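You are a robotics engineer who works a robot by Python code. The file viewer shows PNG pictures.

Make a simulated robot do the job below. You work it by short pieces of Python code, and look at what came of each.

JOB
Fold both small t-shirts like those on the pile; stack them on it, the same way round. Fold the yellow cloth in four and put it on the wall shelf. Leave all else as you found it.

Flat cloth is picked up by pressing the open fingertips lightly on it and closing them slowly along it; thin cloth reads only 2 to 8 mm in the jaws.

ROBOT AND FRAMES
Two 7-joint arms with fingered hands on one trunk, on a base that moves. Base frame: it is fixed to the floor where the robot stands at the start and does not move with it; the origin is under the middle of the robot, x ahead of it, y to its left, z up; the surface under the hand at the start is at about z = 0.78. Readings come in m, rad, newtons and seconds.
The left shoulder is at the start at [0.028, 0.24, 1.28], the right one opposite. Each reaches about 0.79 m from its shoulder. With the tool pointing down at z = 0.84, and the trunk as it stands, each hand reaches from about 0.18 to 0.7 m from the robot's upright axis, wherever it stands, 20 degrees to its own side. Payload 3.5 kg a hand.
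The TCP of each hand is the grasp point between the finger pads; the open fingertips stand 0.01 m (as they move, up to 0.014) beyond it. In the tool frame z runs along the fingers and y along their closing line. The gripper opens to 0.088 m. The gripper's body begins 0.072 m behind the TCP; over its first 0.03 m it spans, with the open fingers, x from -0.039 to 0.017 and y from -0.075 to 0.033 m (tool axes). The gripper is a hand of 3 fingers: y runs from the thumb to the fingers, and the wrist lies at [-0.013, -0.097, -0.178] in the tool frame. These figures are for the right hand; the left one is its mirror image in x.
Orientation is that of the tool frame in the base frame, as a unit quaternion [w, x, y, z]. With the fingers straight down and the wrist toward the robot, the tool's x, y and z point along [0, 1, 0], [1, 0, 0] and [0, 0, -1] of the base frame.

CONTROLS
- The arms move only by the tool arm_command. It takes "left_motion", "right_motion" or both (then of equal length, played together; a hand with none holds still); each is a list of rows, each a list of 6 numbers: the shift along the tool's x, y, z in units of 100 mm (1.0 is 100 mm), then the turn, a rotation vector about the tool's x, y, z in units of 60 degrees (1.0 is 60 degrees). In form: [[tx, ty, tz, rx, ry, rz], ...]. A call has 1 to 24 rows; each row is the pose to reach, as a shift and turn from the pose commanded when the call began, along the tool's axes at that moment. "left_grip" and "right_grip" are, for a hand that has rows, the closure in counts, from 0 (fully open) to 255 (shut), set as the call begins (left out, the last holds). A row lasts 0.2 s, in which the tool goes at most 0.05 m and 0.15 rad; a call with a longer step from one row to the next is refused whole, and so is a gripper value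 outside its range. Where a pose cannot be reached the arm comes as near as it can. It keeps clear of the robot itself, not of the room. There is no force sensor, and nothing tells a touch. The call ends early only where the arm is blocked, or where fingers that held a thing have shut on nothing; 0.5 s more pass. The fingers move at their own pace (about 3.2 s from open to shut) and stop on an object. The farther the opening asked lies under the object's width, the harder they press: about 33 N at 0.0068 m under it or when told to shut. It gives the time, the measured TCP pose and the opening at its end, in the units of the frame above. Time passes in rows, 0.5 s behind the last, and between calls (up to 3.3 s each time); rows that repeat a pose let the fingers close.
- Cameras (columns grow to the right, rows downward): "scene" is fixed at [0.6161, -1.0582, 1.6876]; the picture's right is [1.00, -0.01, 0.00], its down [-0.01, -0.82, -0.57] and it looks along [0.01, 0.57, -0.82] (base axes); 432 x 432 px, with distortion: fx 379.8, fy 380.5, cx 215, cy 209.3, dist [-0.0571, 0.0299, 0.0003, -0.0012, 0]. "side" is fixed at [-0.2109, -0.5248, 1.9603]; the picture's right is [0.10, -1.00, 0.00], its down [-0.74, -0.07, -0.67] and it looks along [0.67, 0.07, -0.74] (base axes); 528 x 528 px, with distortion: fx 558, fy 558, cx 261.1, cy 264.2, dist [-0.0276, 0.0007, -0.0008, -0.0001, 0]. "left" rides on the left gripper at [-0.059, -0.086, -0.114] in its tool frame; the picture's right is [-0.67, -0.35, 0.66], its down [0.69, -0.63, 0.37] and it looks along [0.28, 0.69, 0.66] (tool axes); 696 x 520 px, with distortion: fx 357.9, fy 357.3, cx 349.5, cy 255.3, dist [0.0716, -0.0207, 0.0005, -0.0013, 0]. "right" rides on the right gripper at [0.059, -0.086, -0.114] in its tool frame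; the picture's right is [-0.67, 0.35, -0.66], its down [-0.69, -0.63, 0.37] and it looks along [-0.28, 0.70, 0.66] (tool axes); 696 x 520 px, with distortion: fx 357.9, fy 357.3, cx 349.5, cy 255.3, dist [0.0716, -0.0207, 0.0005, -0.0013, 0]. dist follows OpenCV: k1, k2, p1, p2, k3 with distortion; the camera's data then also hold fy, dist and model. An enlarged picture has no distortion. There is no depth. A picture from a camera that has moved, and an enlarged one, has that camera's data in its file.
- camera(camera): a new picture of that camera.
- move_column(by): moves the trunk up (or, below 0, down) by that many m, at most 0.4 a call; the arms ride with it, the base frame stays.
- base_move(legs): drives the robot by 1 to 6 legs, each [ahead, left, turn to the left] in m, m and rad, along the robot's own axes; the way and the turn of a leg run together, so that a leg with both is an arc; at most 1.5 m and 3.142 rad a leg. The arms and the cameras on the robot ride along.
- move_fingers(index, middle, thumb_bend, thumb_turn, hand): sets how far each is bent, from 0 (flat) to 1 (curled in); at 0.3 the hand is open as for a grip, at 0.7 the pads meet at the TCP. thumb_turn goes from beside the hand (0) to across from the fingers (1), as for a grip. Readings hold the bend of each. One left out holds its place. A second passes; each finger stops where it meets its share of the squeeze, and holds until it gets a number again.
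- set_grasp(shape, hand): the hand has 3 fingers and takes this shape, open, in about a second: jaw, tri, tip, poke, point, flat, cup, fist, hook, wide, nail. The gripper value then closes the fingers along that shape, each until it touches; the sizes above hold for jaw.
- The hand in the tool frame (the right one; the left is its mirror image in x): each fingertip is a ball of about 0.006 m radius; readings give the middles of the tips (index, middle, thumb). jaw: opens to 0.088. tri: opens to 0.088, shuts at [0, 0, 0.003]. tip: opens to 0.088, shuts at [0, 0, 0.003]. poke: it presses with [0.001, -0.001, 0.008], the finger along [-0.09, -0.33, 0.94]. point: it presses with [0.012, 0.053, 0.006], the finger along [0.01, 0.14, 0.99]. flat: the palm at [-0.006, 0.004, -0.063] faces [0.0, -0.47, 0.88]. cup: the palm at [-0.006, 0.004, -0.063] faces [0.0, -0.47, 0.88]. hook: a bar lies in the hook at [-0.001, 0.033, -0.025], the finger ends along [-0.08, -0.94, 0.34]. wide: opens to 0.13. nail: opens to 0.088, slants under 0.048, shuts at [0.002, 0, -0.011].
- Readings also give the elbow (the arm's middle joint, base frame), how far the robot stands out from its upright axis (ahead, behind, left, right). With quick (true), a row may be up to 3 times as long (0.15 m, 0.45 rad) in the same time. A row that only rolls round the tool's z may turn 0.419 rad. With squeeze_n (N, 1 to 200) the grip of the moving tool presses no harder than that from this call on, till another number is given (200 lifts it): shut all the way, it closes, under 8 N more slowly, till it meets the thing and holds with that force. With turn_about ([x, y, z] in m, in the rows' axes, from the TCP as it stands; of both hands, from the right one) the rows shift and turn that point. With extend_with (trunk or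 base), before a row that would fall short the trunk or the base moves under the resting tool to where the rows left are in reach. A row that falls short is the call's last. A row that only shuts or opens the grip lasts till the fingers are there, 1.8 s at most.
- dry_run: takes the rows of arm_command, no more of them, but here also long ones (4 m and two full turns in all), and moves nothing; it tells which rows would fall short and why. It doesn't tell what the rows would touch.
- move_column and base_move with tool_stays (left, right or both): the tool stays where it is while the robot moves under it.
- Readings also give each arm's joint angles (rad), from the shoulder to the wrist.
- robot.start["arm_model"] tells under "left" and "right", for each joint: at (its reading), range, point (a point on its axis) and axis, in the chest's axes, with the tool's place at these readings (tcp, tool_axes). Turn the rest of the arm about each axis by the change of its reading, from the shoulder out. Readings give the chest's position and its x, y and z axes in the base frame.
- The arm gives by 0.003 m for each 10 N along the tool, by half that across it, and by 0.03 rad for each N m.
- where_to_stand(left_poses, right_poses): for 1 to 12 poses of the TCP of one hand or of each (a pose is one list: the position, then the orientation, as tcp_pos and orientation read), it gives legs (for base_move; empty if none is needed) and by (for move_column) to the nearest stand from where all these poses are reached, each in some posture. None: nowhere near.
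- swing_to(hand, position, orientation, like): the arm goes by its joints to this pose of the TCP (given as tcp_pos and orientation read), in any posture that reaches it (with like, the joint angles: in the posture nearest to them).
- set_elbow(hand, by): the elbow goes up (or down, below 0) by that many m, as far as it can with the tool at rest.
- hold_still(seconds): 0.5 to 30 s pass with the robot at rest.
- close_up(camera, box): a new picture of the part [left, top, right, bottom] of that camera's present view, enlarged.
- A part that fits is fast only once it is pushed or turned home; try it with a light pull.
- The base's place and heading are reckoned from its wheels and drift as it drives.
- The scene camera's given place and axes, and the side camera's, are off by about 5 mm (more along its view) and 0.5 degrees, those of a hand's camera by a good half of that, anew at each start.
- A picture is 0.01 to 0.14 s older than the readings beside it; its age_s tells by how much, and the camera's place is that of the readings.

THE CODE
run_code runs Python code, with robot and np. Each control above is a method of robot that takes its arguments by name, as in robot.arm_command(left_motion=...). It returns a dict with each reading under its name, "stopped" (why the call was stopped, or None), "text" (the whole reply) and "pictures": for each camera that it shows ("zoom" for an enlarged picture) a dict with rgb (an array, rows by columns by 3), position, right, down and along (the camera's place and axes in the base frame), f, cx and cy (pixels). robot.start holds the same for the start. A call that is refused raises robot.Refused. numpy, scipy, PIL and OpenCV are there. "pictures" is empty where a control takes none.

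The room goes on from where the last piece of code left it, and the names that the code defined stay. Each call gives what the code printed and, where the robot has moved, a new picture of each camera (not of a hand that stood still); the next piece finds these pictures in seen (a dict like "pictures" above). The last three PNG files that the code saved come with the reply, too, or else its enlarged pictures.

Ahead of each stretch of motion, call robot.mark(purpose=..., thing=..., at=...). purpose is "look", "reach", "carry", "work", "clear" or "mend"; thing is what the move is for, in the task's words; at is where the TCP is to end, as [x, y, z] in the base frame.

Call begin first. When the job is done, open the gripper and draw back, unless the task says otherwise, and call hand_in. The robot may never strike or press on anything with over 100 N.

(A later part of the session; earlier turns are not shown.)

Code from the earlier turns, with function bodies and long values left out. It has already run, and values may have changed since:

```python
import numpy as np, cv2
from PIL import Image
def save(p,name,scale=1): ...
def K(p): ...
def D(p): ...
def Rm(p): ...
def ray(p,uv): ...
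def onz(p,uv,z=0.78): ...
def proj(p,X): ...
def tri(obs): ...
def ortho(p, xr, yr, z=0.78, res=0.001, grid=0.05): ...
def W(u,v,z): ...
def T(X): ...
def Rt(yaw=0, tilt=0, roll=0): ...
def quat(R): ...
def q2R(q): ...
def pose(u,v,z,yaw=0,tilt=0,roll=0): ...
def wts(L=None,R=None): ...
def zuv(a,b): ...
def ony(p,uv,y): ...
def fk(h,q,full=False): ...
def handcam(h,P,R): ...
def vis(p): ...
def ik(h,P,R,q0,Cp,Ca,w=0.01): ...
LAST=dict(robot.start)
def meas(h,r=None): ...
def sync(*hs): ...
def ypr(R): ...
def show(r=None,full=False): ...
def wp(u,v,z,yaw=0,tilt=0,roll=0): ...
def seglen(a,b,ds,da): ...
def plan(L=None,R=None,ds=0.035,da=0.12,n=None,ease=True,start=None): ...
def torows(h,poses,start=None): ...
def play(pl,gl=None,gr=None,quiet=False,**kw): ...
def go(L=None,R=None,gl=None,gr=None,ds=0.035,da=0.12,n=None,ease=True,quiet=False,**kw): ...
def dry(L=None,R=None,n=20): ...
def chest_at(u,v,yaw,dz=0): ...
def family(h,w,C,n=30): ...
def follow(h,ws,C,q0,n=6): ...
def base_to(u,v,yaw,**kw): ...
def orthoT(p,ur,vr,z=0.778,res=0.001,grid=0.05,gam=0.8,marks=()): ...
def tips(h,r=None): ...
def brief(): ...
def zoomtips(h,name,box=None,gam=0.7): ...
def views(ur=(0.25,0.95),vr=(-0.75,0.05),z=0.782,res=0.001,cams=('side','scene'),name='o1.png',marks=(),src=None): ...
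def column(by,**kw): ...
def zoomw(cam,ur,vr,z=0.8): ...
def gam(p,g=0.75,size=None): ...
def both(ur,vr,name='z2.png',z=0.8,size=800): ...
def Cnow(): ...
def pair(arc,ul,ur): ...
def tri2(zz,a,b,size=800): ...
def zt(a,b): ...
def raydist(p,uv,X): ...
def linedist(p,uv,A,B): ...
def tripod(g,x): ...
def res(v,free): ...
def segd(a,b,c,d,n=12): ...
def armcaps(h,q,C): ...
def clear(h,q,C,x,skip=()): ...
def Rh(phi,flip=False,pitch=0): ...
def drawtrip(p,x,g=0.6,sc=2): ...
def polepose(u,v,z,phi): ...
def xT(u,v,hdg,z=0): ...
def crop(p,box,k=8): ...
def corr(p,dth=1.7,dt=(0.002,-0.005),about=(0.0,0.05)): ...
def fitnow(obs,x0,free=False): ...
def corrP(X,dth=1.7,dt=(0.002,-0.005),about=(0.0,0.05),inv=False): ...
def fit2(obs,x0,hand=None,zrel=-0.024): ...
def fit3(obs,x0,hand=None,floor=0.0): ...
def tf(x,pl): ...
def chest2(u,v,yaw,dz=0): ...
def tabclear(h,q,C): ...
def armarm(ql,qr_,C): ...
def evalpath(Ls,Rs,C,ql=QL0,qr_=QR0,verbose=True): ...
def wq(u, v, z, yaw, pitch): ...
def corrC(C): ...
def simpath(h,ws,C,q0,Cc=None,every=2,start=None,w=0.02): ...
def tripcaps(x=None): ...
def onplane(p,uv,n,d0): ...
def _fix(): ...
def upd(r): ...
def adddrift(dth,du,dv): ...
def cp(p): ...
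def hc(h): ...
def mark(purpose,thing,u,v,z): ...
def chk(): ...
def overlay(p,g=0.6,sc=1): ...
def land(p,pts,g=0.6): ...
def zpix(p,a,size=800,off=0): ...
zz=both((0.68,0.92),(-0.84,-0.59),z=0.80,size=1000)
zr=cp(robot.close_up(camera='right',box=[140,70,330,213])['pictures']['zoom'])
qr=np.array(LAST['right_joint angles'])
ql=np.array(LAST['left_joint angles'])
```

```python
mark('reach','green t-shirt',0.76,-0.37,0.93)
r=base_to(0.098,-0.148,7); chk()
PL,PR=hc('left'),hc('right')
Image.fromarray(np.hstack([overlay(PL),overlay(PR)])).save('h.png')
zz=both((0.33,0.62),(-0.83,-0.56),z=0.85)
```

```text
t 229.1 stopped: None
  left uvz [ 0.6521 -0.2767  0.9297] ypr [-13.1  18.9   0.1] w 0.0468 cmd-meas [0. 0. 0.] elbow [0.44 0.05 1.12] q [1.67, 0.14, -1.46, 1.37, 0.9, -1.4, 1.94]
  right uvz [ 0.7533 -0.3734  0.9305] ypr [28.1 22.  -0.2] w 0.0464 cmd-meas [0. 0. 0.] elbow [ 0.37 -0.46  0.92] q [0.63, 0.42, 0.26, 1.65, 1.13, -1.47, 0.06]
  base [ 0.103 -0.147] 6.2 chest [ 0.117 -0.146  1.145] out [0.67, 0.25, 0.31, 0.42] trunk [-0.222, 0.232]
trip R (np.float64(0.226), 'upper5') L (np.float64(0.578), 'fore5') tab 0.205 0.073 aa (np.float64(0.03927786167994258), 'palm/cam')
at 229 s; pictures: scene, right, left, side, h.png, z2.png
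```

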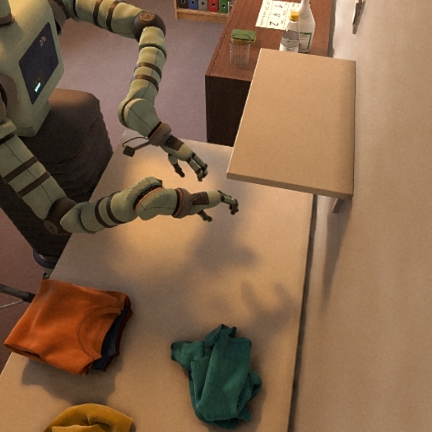

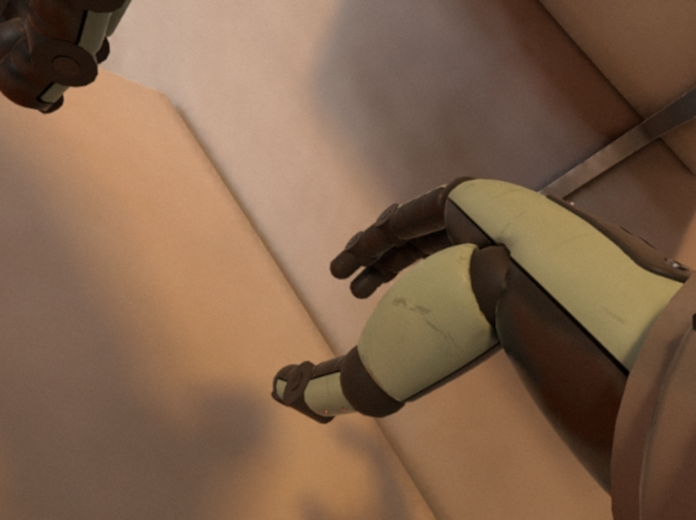

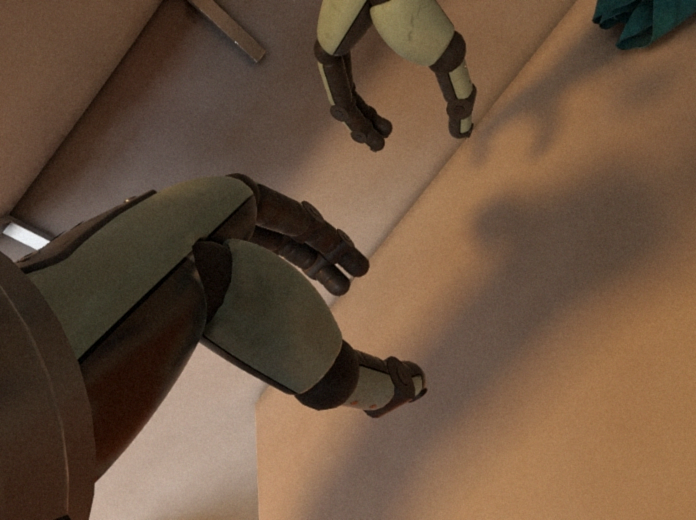

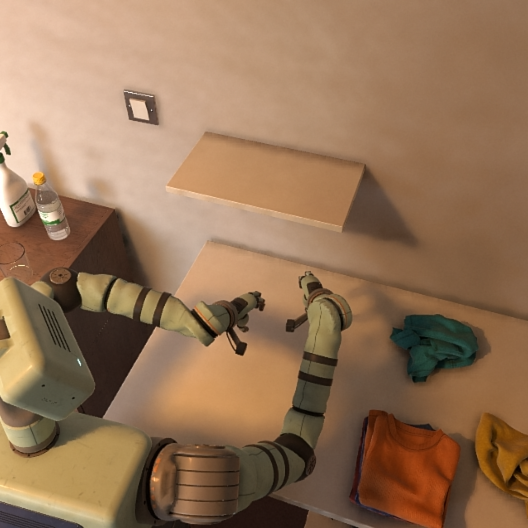

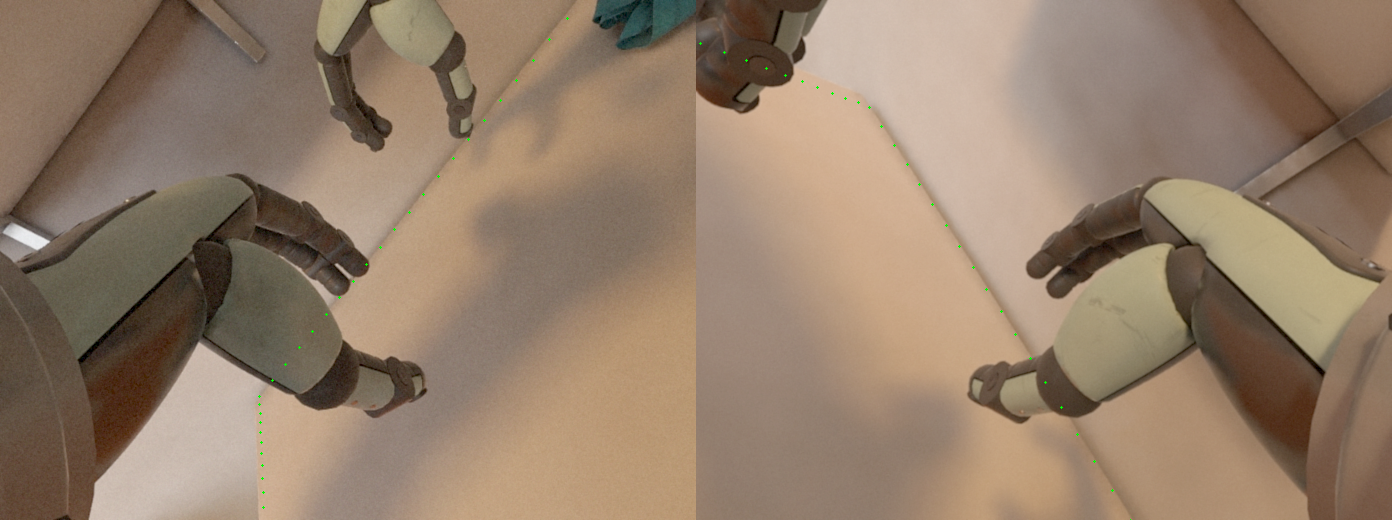

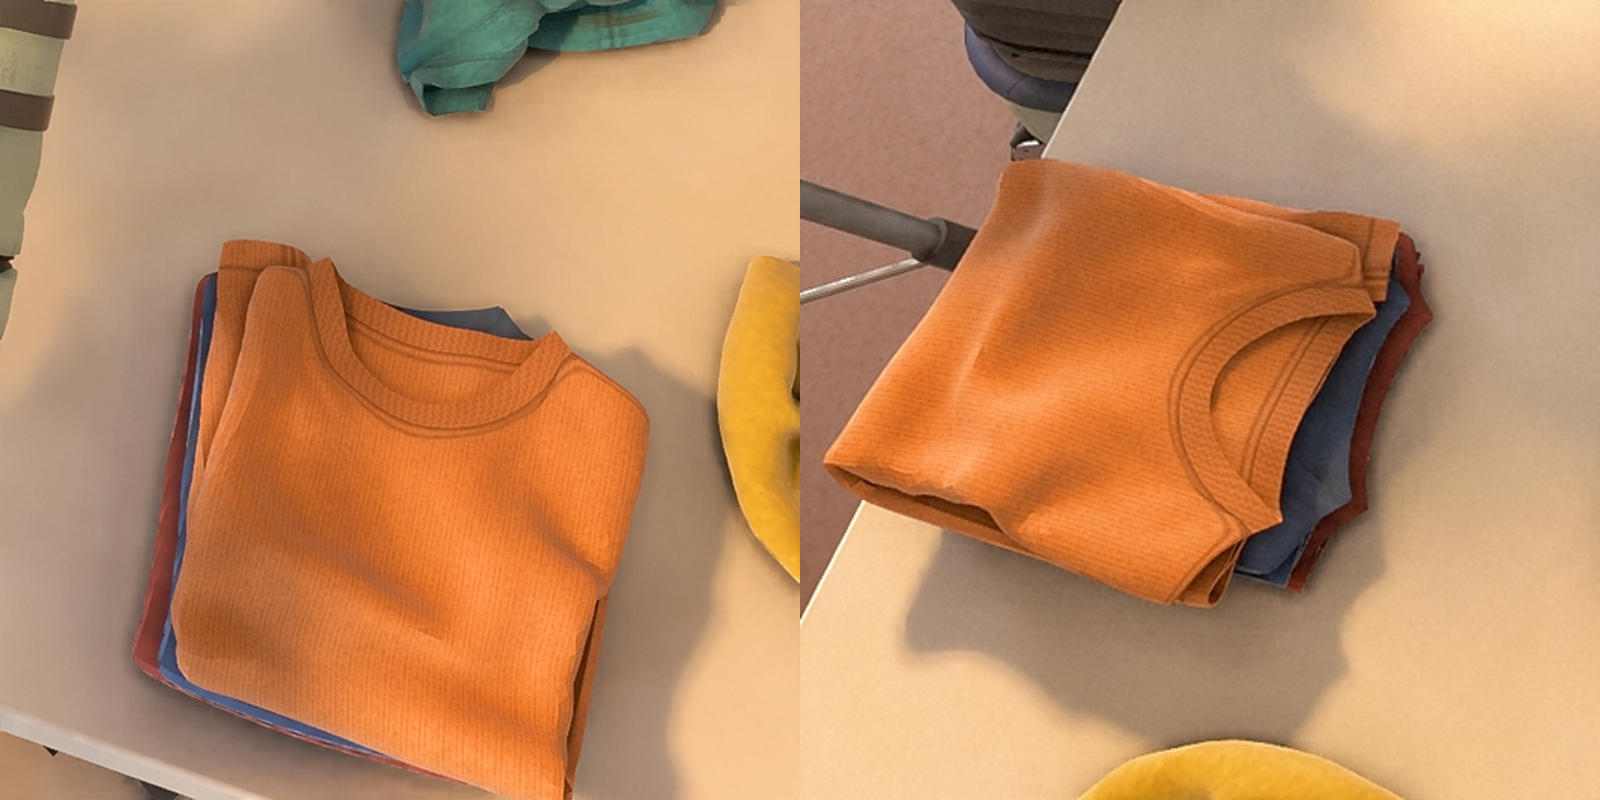

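```python
def tipcheck(hs=('left','right'),size=800,name='z2.png'):
    tp=np.vstack([tips(h) for h in hs]); c=tp.mean(0); zz=both((tp[:,0].min()-0.05,tp[:,0].max()+0.05),(tp[:,1].min()-0.05,tp[:,1].max()+0.05),z=c[2],size=size)
    ims=[]
    for k in ('side','scene'):
        im=gam(zz[k],size=size).copy(); n=zz[k]['rgb'].shape[0]
        for q in proj(zz[k],np.array([W(*t_) for t_ in tp])): cv2.circle(im,(int(round((q[0]+.5)*size/n)),int(round((q[1]+.5)*size/n))),3,(255,0,0),-1)
        ims.append(im)
    Image.fromarray(np.hstack(ims)).save(name); return zz
zz=tipcheck(); print(tips('left').round(3),tips('right').round(3))
print(T(onz(PL,(257,402),0.781)).round(3),T(onz(PR,(168,95),0.781)).round(3))
```

```text
[[ 0.678 -0.287  0.937]
 [ 0.682 -0.274  0.937]
 [ 0.626 -0.271  0.917]] [[ 0.776 -0.355  0.938]
 [ 0.782 -0.369  0.939]
 [ 0.729 -0.386  0.918]]
[ 0.974 -0.015  0.781] [0.985 0.002 0.781]
at 229 s; pictures: z2.png
```

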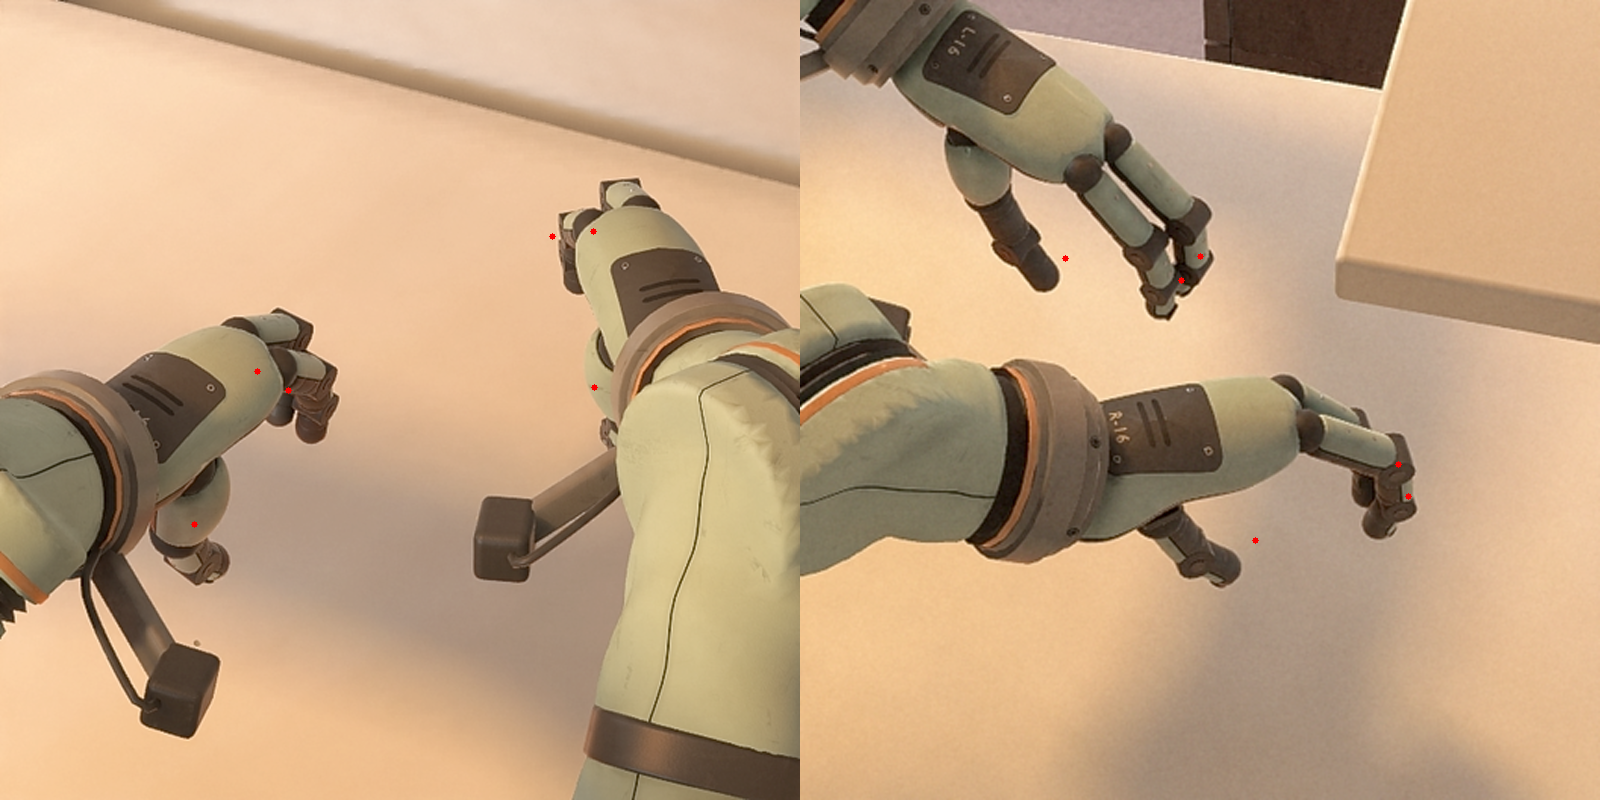

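```python
obs=[tri2(zz,(311,428),(1160,303)),tri2(zz,(214,560),(1044,277)),tri2(zz,(577,280),(1364,494)),tri2(zz,(617,432),(1226,571))]
ref=[tips('left')[0],tips('left')[2],tips('right')[0],tips('right')[2]]
for o,r_ in zip(obs,ref): print(o,(o[0]-r_).round(4))
```

```text
(array([ 0.671, -0.297,  0.93 ]), 0.0019) [-0.0068 -0.0095 -0.0065]
(array([ 0.618, -0.28 ,  0.911]), 0.0017) [-0.0077 -0.0091 -0.0061]
(array([ 0.766, -0.368,  0.931]), 0.0012) [-0.0101 -0.0126 -0.007 ]
(array([ 0.72 , -0.397,  0.908]), 0.0013) [-0.0093 -0.0108 -0.0096]
at 229 s; pictures: none, as the robot has not moved
```

```python
adddrift(-0.7,-0.006,-0.003); show()
Rs=[wp(0.77,-0.48,0.93,-20,16,12),wp(0.80,-0.585,0.895,-68,10,25)]
Ls=[wp(0.60,-0.26,0.94,-25,19),wp(0.55,-0.24,0.95,-40,19)]
print(dry(Ls,Rs)); q=simpath('right',Rs+[wp(0.825,-0.635,0.83,-68,10,25)],Cnow(),LAST['right_joint angles'])
```

```text
t 229.1 stopped: None
  left uvz [ 0.6444 -0.2864  0.9297] ypr [-13.8  18.9   0.1] w 0.0468 cmd-meas [0. 0. 0.] elbow [0.44 0.04 1.12] q [1.67, 0.14, -1.46, 1.37, 0.9, -1.4, 1.94]
  right uvz [ 0.7445 -0.3843  0.9305] ypr [27.4 22.  -0.2] w 0.0464 cmd-meas [0. 0. 0.] elbow [ 0.36 -0.47  0.92] q [0.63, 0.42, 0.26, 1.65, 1.13, -1.47, 0.06]
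  base [ 0.097 -0.15 ] 5.5 chest [ 0.111 -0.149  1.145] out [0.67, 0.25, 0.31, 0.42] trunk [-0.222, 0.232]
every row is in reach
left fingertips at the last pose, as now bent (base frame): [[0.488, -0.389, 0.957], [0.499, -0.38, 0.957], [0.459, -0.34, 0.937]]
right fingertips at the last pose, as now bent (base frame): [[0.641, -0.787, 0.899], [0.629, -0.789, 0.894], [0.628, -0.73, 0.888]]
0 [ 0.75 -0.39  0.93] [23. 22.  1.] e0.000 q [ 0.63  0.41  0.28  1.65  1.08 -1.46  0.11] el [ 0.36 -0.47  0.91] wr [ 0.61 -0.47  1.06] (np.float64(0.217), 'upper5') tab 0.07
2 [ 0.75 -0.42  0.93] [ 9. 21.  5.] e0.000 q [ 0.64  0.38  0.32  1.66  0.9  -1.46  0.3 ] el [ 0.36 -0.46  0.91] wr [ 0.61 -0.47  1.06] (np.float64(0.217), 'upper5') tab 0.07
4 [ 0.76 -0.45  0.93] [-6. 19.  9.] e0.000 q [ 0.66  0.34  0.37  1.64  0.73 -1.48  0.49] el [ 0.37 -0.45  0.91] wr [ 0.61 -0.48  1.06] (np.float64(0.217), 'upper5') tab 0.07
6 [ 0.77 -0.48  0.93] [-20.  16.  12.] e0.000 q [ 0.71  0.32  0.41  1.6   0.55 -1.52  0.68] el [ 0.38 -0.44  0.92] wr [ 0.62 -0.48  1.07] (np.float64(0.218), 'upper5') tab 0.08
8 [ 0.78 -0.51  0.92] [-34.  15.  16.] e0.000 q [ 0.73  0.3   0.45  1.53  0.36 -1.45  0.85] el [ 0.38 -0.43  0.92] wr [ 0.63 -0.48  1.06] (np.float64(0.218), 'upper5') tab 0.08
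10 [ 0.79 -0.54  0.91] [-48.  14.  20.] e0.000 q [ 0.76  0.28  0.49  1.44  0.17 -1.39  1.04] el [ 0.39 -0.43  0.92] wr [ 0.64 -0.49  1.04] (np.float64(0.219), 'upper5') tab 0.08
12 [ 0.8  -0.57  0.9 ] [-61.  11.  24.] e0.000 q [ 0.82  0.29  0.54  1.31 -0.01 -1.36  1.26] el [ 0.4  -0.42  0.94] wr [ 0.66 -0.5   1.04] (np.float64(0.22), 'upper5') tab 0.09
14 [ 0.81 -0.61  0.87] [-68.  10.  25.] e0.000 q [ 0.86  0.36  0.54  1.07 -0.11 -1.2   1.38] el [ 0.41 -0.44  0.95] wr [ 0.68 -0.52  1.  ] (np.float64(0.22), 'upper5') tab 0.10
16 [ 0.82 -0.64  0.83] [-68.  10.  25.] e0.000 q [ 0.91  0.47  0.5   0.76 -0.17 -0.96  1.41] el [ 0.43 -0.46  0.98] wr [ 0.7  -0.55  0.97] (np.float64(0.221), 'upper5') tab 0.07
at 229 s; pictures: scene, side
```

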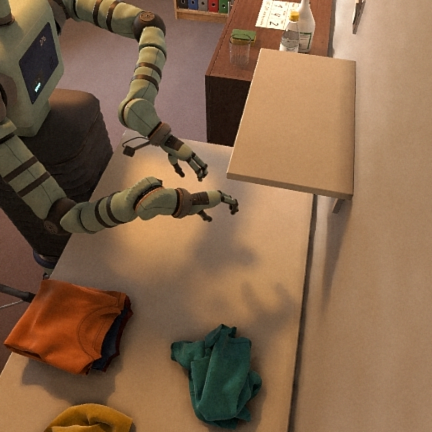

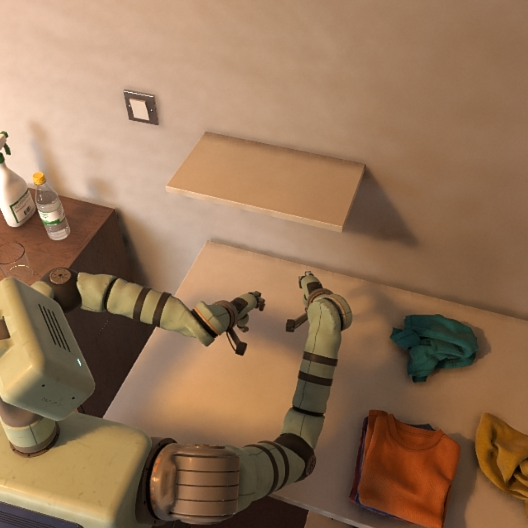

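```python
mark('reach','green t-shirt',0.795,-0.575,0.895)
Rs=[wp(0.77,-0.48,0.93,-20,16,12),wp(0.795,-0.575,0.895,-68,10,25)]
r=go(R=Rs,gr=130,da=0.135); chk()
PR=hc('right'); Image.fromarray(cv2.resize(gam(PR,0.55),None,fx=2,fy=2,interpolation=cv2.INTER_CUBIC)).save('h.png')
```

```text
t 231.9 stopped: None
  left uvz [ 0.6444 -0.2866  0.9297] ypr [-13.8  18.9   0.1] w 0.0468 cmd-meas [0.     0.0002 0.    ] elbow [0.44 0.04 1.12] q [1.67, 0.14, -1.46, 1.37, 0.9, -1.4, 1.94]
  right uvz [ 0.7949 -0.5746  0.8948] ypr [-67.8   9.9  24.9] w 0.0428 cmd-meas [ 0.0001 -0.0004  0.0002] elbow [ 0.41 -0.41  0.94] q [0.85, 0.26, 0.56, 1.29, -0.1, -1.38, 1.38]
  base [ 0.097 -0.15 ] 5.5 chest [ 0.111 -0.15   1.145] out [0.68, 0.25, 0.31, 0.55] trunk [-0.222, 0.232]
trip R (np.float64(0.22), 'upper5') L (np.float64(0.568), 'fore5') tab 0.206 0.085 aa (np.float64(0.04898012304933469), 'cam/fore')
at 232 s; pictures: scene, right, side, h.png
```

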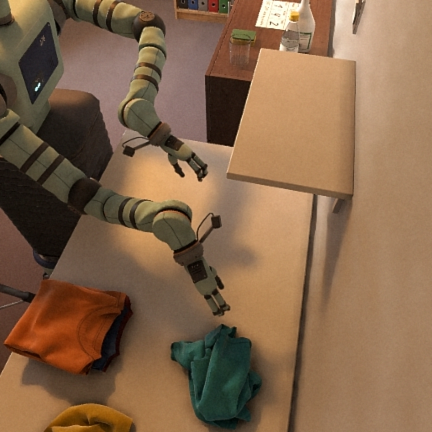

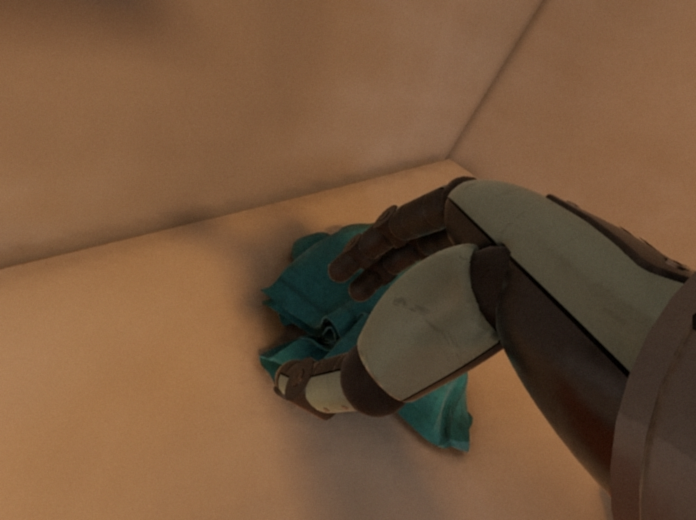

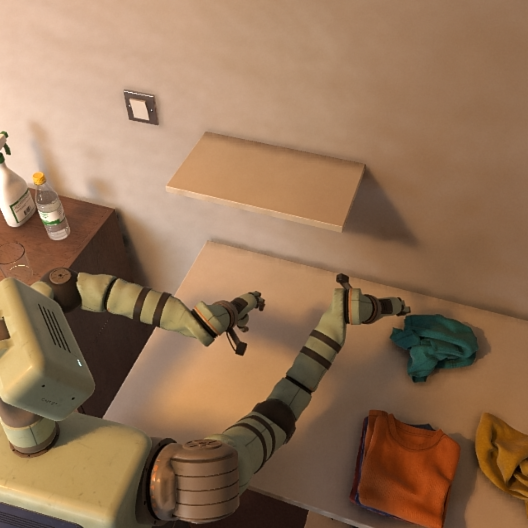

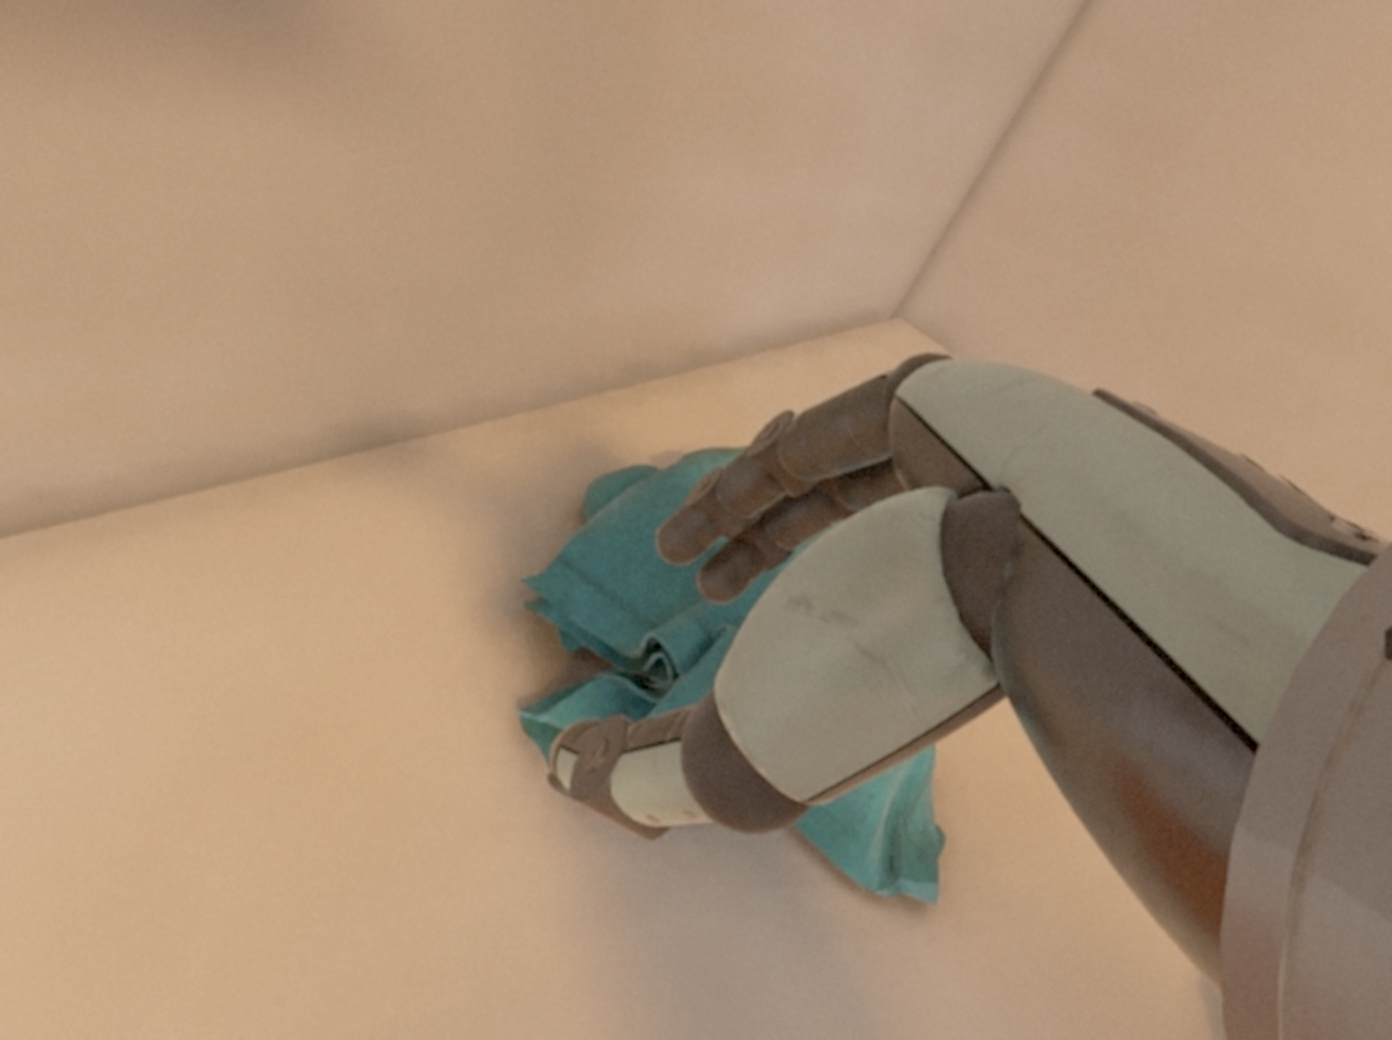

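```python
zr=cp(robot.close_up(camera='right',box=[245,270,385,375])['pictures']['zoom'])
Image.fromarray(cv2.resize(gam(zr,0.5),None,fx=2,fy=2,interpolation=cv2.INTER_CUBIC)).save('h.png')
```

```text
at 232 s; pictures: h.png
```

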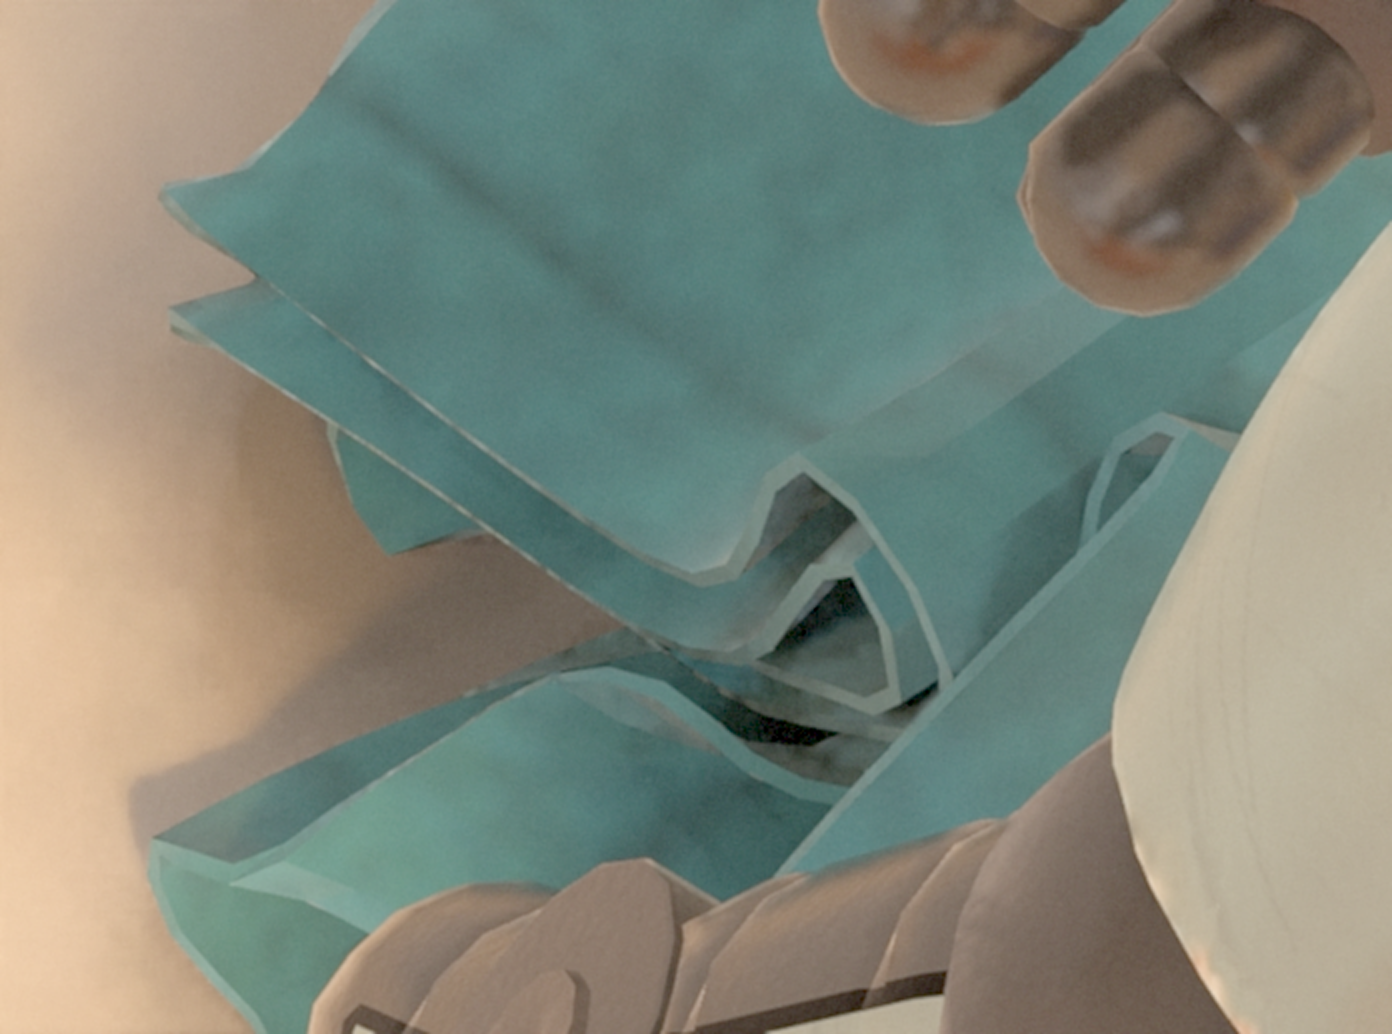

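```python
o_=(-60,5,18)
Rs=[wp(0.797,-0.580,0.84,-62,7,20),wp(0.800,-0.596,0.808,*o_),wp(0.802,-0.606,0.7915,*o_)]
d_=dry(R=Rs,n=8); print(d_)
q=simpath('right',Rs,Cnow(),LAST['right_joint angles'])
if d_.startswith('every'):
    mark('reach','green t-shirt',0.802,-0.606,0.7915)
    r=go(R=Rs,gr=150,ds=0.02); chk(); brief(); print(tips('right').round(3))
    zoomtips('right','h.png',gam=0.5)
    zz=both((0.74,0.88),(-0.69,-0.55),z=0.80)
```

```text
every row is in reach
right fingertips at the last pose, as now bent (base frame): [[0.641, -0.804, 0.793], [0.629, -0.809, 0.788], [0.621, -0.753, 0.787]]
0 [ 0.8  -0.58  0.88] [-66.   9.  23.] e0.000 q [ 0.84  0.28  0.56  1.23 -0.08 -1.34  1.35] el [ 0.41 -0.42  0.94] wr [ 0.67 -0.5   1.02] (np.float64(0.219), 'upper5') tab 0.10
2 [ 0.8  -0.59  0.83] [-61.   6.  19.] e0.000 q [ 0.84  0.35  0.54  1.03 -0.03 -1.22  1.26] el [ 0.41 -0.44  0.95] wr [ 0.68 -0.52  0.98] (np.float64(0.219), 'upper5') tab 0.09
4 [ 0.8  -0.61  0.79] [-60.   5.  18.] e0.000 q [ 0.86  0.42  0.51  0.82 -0.03 -1.06  1.23] el [ 0.42 -0.46  0.96] wr [ 0.69 -0.54  0.95] (np.float64(0.22), 'upper5') tab 0.06
t 233.8 stopped: None
  left uvz [ 0.6438 -0.286   0.9301] ypr [-13.8  18.9   0.1] w 0.0468 cmd-meas [ 0.0006 -0.0004 -0.0004] elbow [0.44 0.04 1.12] q [1.67, 0.14, -1.46, 1.37, 0.9, -1.4, 1.94]
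  right uvz [ 0.8017 -0.6058  0.793 ] ypr [-60.1   5.   18.2] w 0.0356 cmd-meas [ 0.0003 -0.0002 -0.0015] elbow [ 0.41 -0.45  0.96] q [0.86, 0.41, 0.52, 0.84, -0.04, -1.08, 1.23]
  base [ 0.097 -0.15 ] 5.5 chest [ 0.11  -0.149  1.145] out [0.68, 0.25, 0.31, 0.58] trunk [-0.222, 0.232]
trip R (np.float64(0.219), 'upper5') L (np.float64(0.567), 'fore5') tab 0.206 0.066 aa (np.float64(0.08779151065498941), 'cam/fore')
l z 0.9301 d 0.0004 w 0.0468 tips [[0.0282, 0.0024], [0.0295, 0.0025], [-0.0296, 0.0032]] | r z 0.7930 d 0.0015 w 0.0356 tips [[0.0236, 0.0039], [0.0234, 0.003], [-0.0238, 0.0032]]
[[ 0.818 -0.624  0.793]
 [ 0.807 -0.63   0.789]
 [ 0.791 -0.585  0.788]]
at 234 s; pictures: scene, right, side, h.png, z2.png
```

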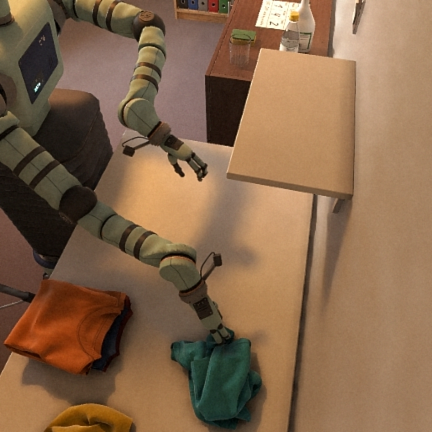

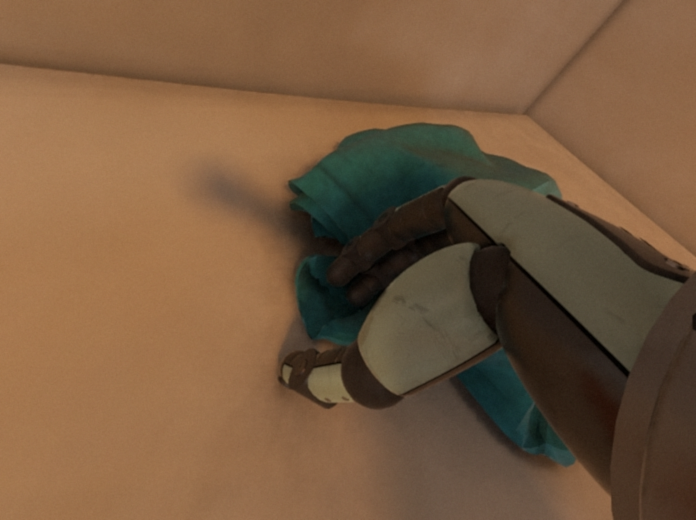

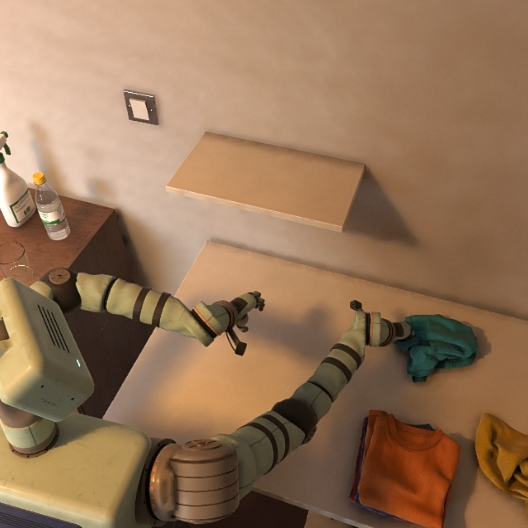

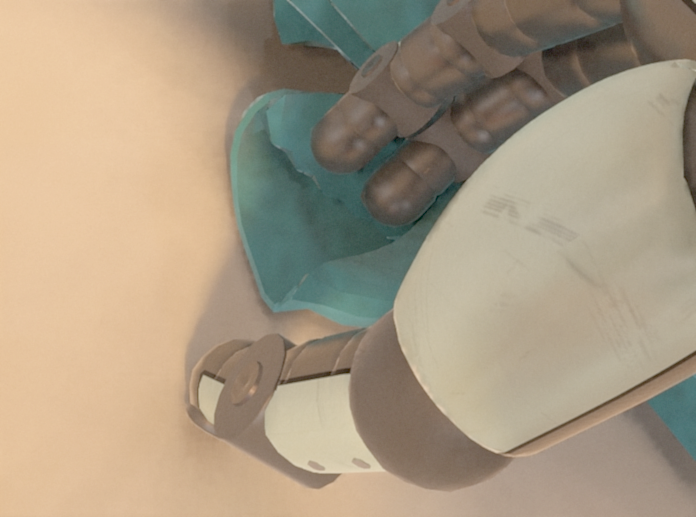

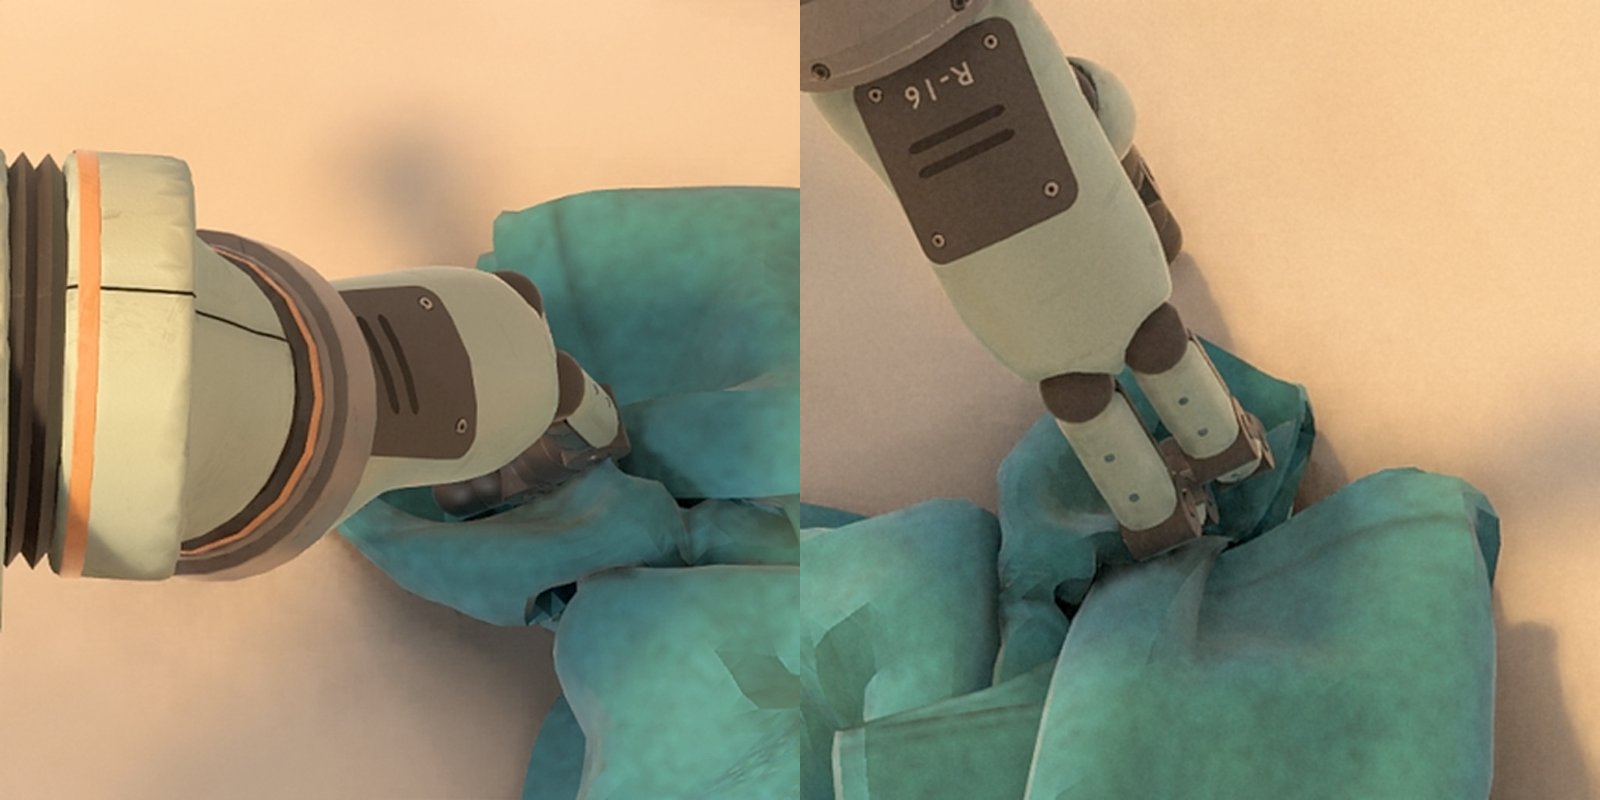

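```python
r=go(R=[wp(0.804,-0.609,0.790,*o_)],gr=255,n=7,quiet=True); brief()
mark('carry','green t-shirt',0.77,-0.57,0.88)
r=go(R=[wp(0.795,-0.595,0.825,-58,8,18),wp(0.77,-0.57,0.88,-52,14,14)],ds=0.025); brief()
zoomtips('right','h.png',gam=0.5)
zz=both((0.68,0.92),(-0.82,-0.52),z=0.82)
```

```text
l z 0.9305 d 0.0008 w 0.0468 tips [[0.0282, 0.0024], [0.0295, 0.0025], [-0.0296, 0.0032]] | r z 0.7938 d 0.0038 w 0.0000 tips [[-0.0029, 0.0018], [0.0036, 0.0032], [-0.002, 0.0033]]
t 239.6 stopped: None
  left uvz [ 0.6443 -0.2866  0.9299] ypr [-13.8  18.9   0.1] w 0.0468 cmd-meas [ 0.0001  0.0002 -0.0002] elbow [0.44 0.04 1.12] q [1.67, 0.14, -1.46, 1.37, 0.9, -1.4, 1.94]
  right uvz [ 0.7701 -0.5703  0.8807] ypr [-52.   14.   14.2] w 0.0 cmd-meas [-0.0001  0.0003 -0.0007] elbow [ 0.38 -0.43  0.92] q [0.73, 0.29, 0.49, 1.41, 0.06, -1.41, 1.09]
  base [ 0.097 -0.15 ] 5.5 chest [ 0.111 -0.15   1.145] out [0.64, 0.25, 0.31, 0.52] trunk [-0.222, 0.232]
l z 0.9299 d 0.0002 w 0.0468 tips [[0.0282, 0.0024], [0.0295, 0.0025], [-0.0296, 0.0032]] | r z 0.8807 d 0.0007 w 0.0000 tips [[-0.0008, 0.0024], [0.0001, 0.0033], [0.003, 0.0013]]
at 241 s; pictures: scene, right, side, h.png, z2.png
```

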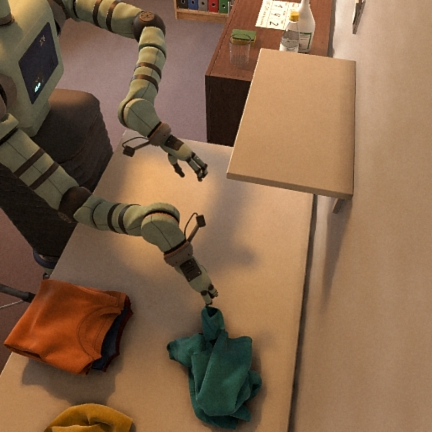

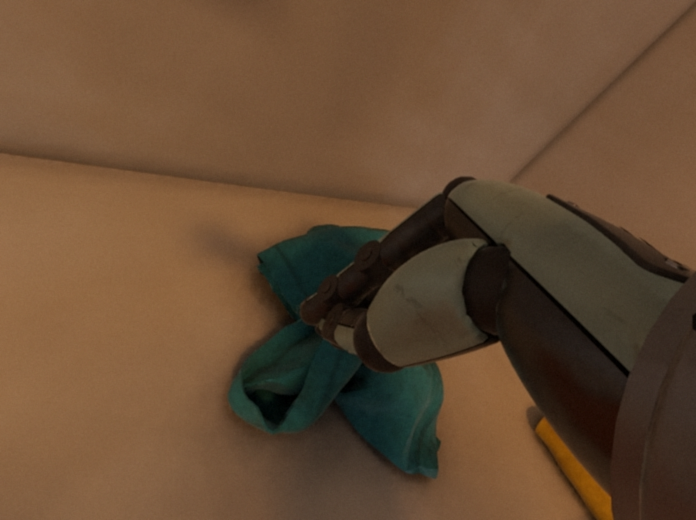

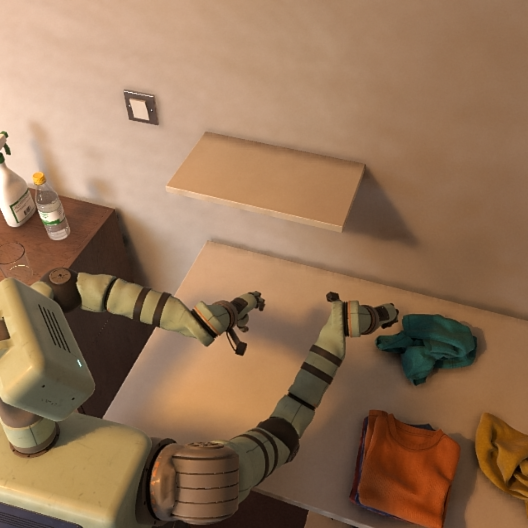

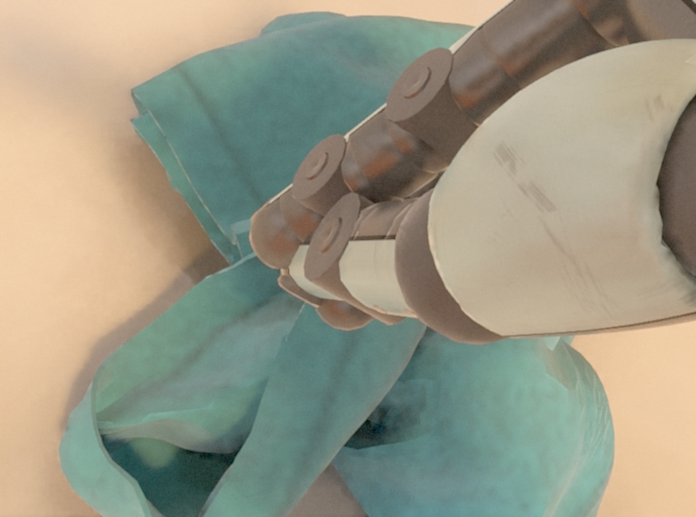

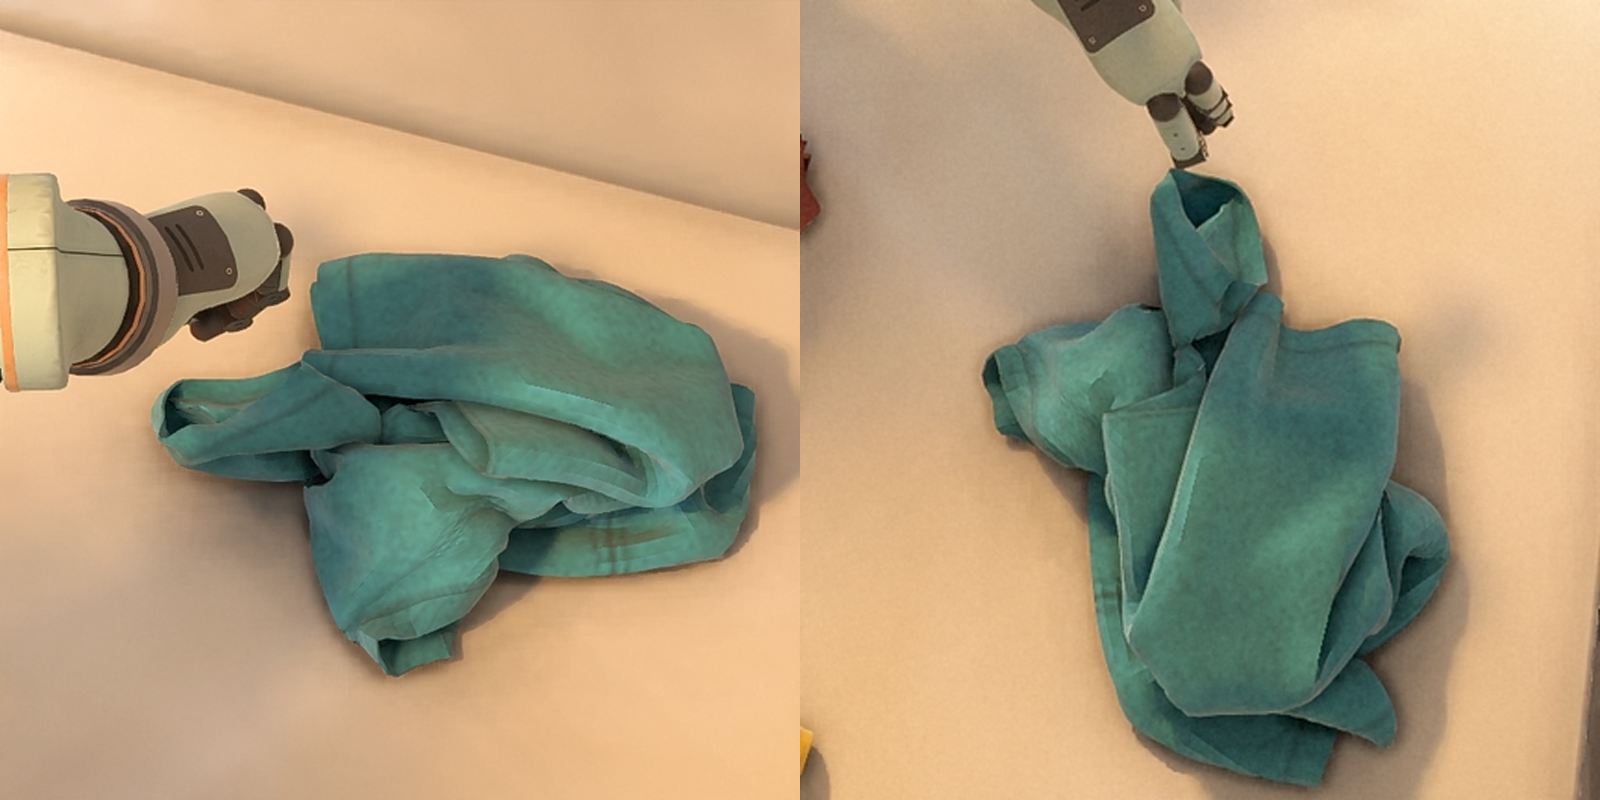

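```python
zr=cp(robot.close_up(camera='right',box=[210,215,460,485])['pictures']['zoom'])
Image.fromarray(cv2.resize(gam(zr,0.5),None,fx=1.8,fy=1.8,interpolation=cv2.INTER_CUBIC)).save('h.png')
zz=both((0.76,0.86),(-0.68,-0.57),z=0.81,size=900)
```

```text
at 241 s; pictures: h.png, z2.png
```

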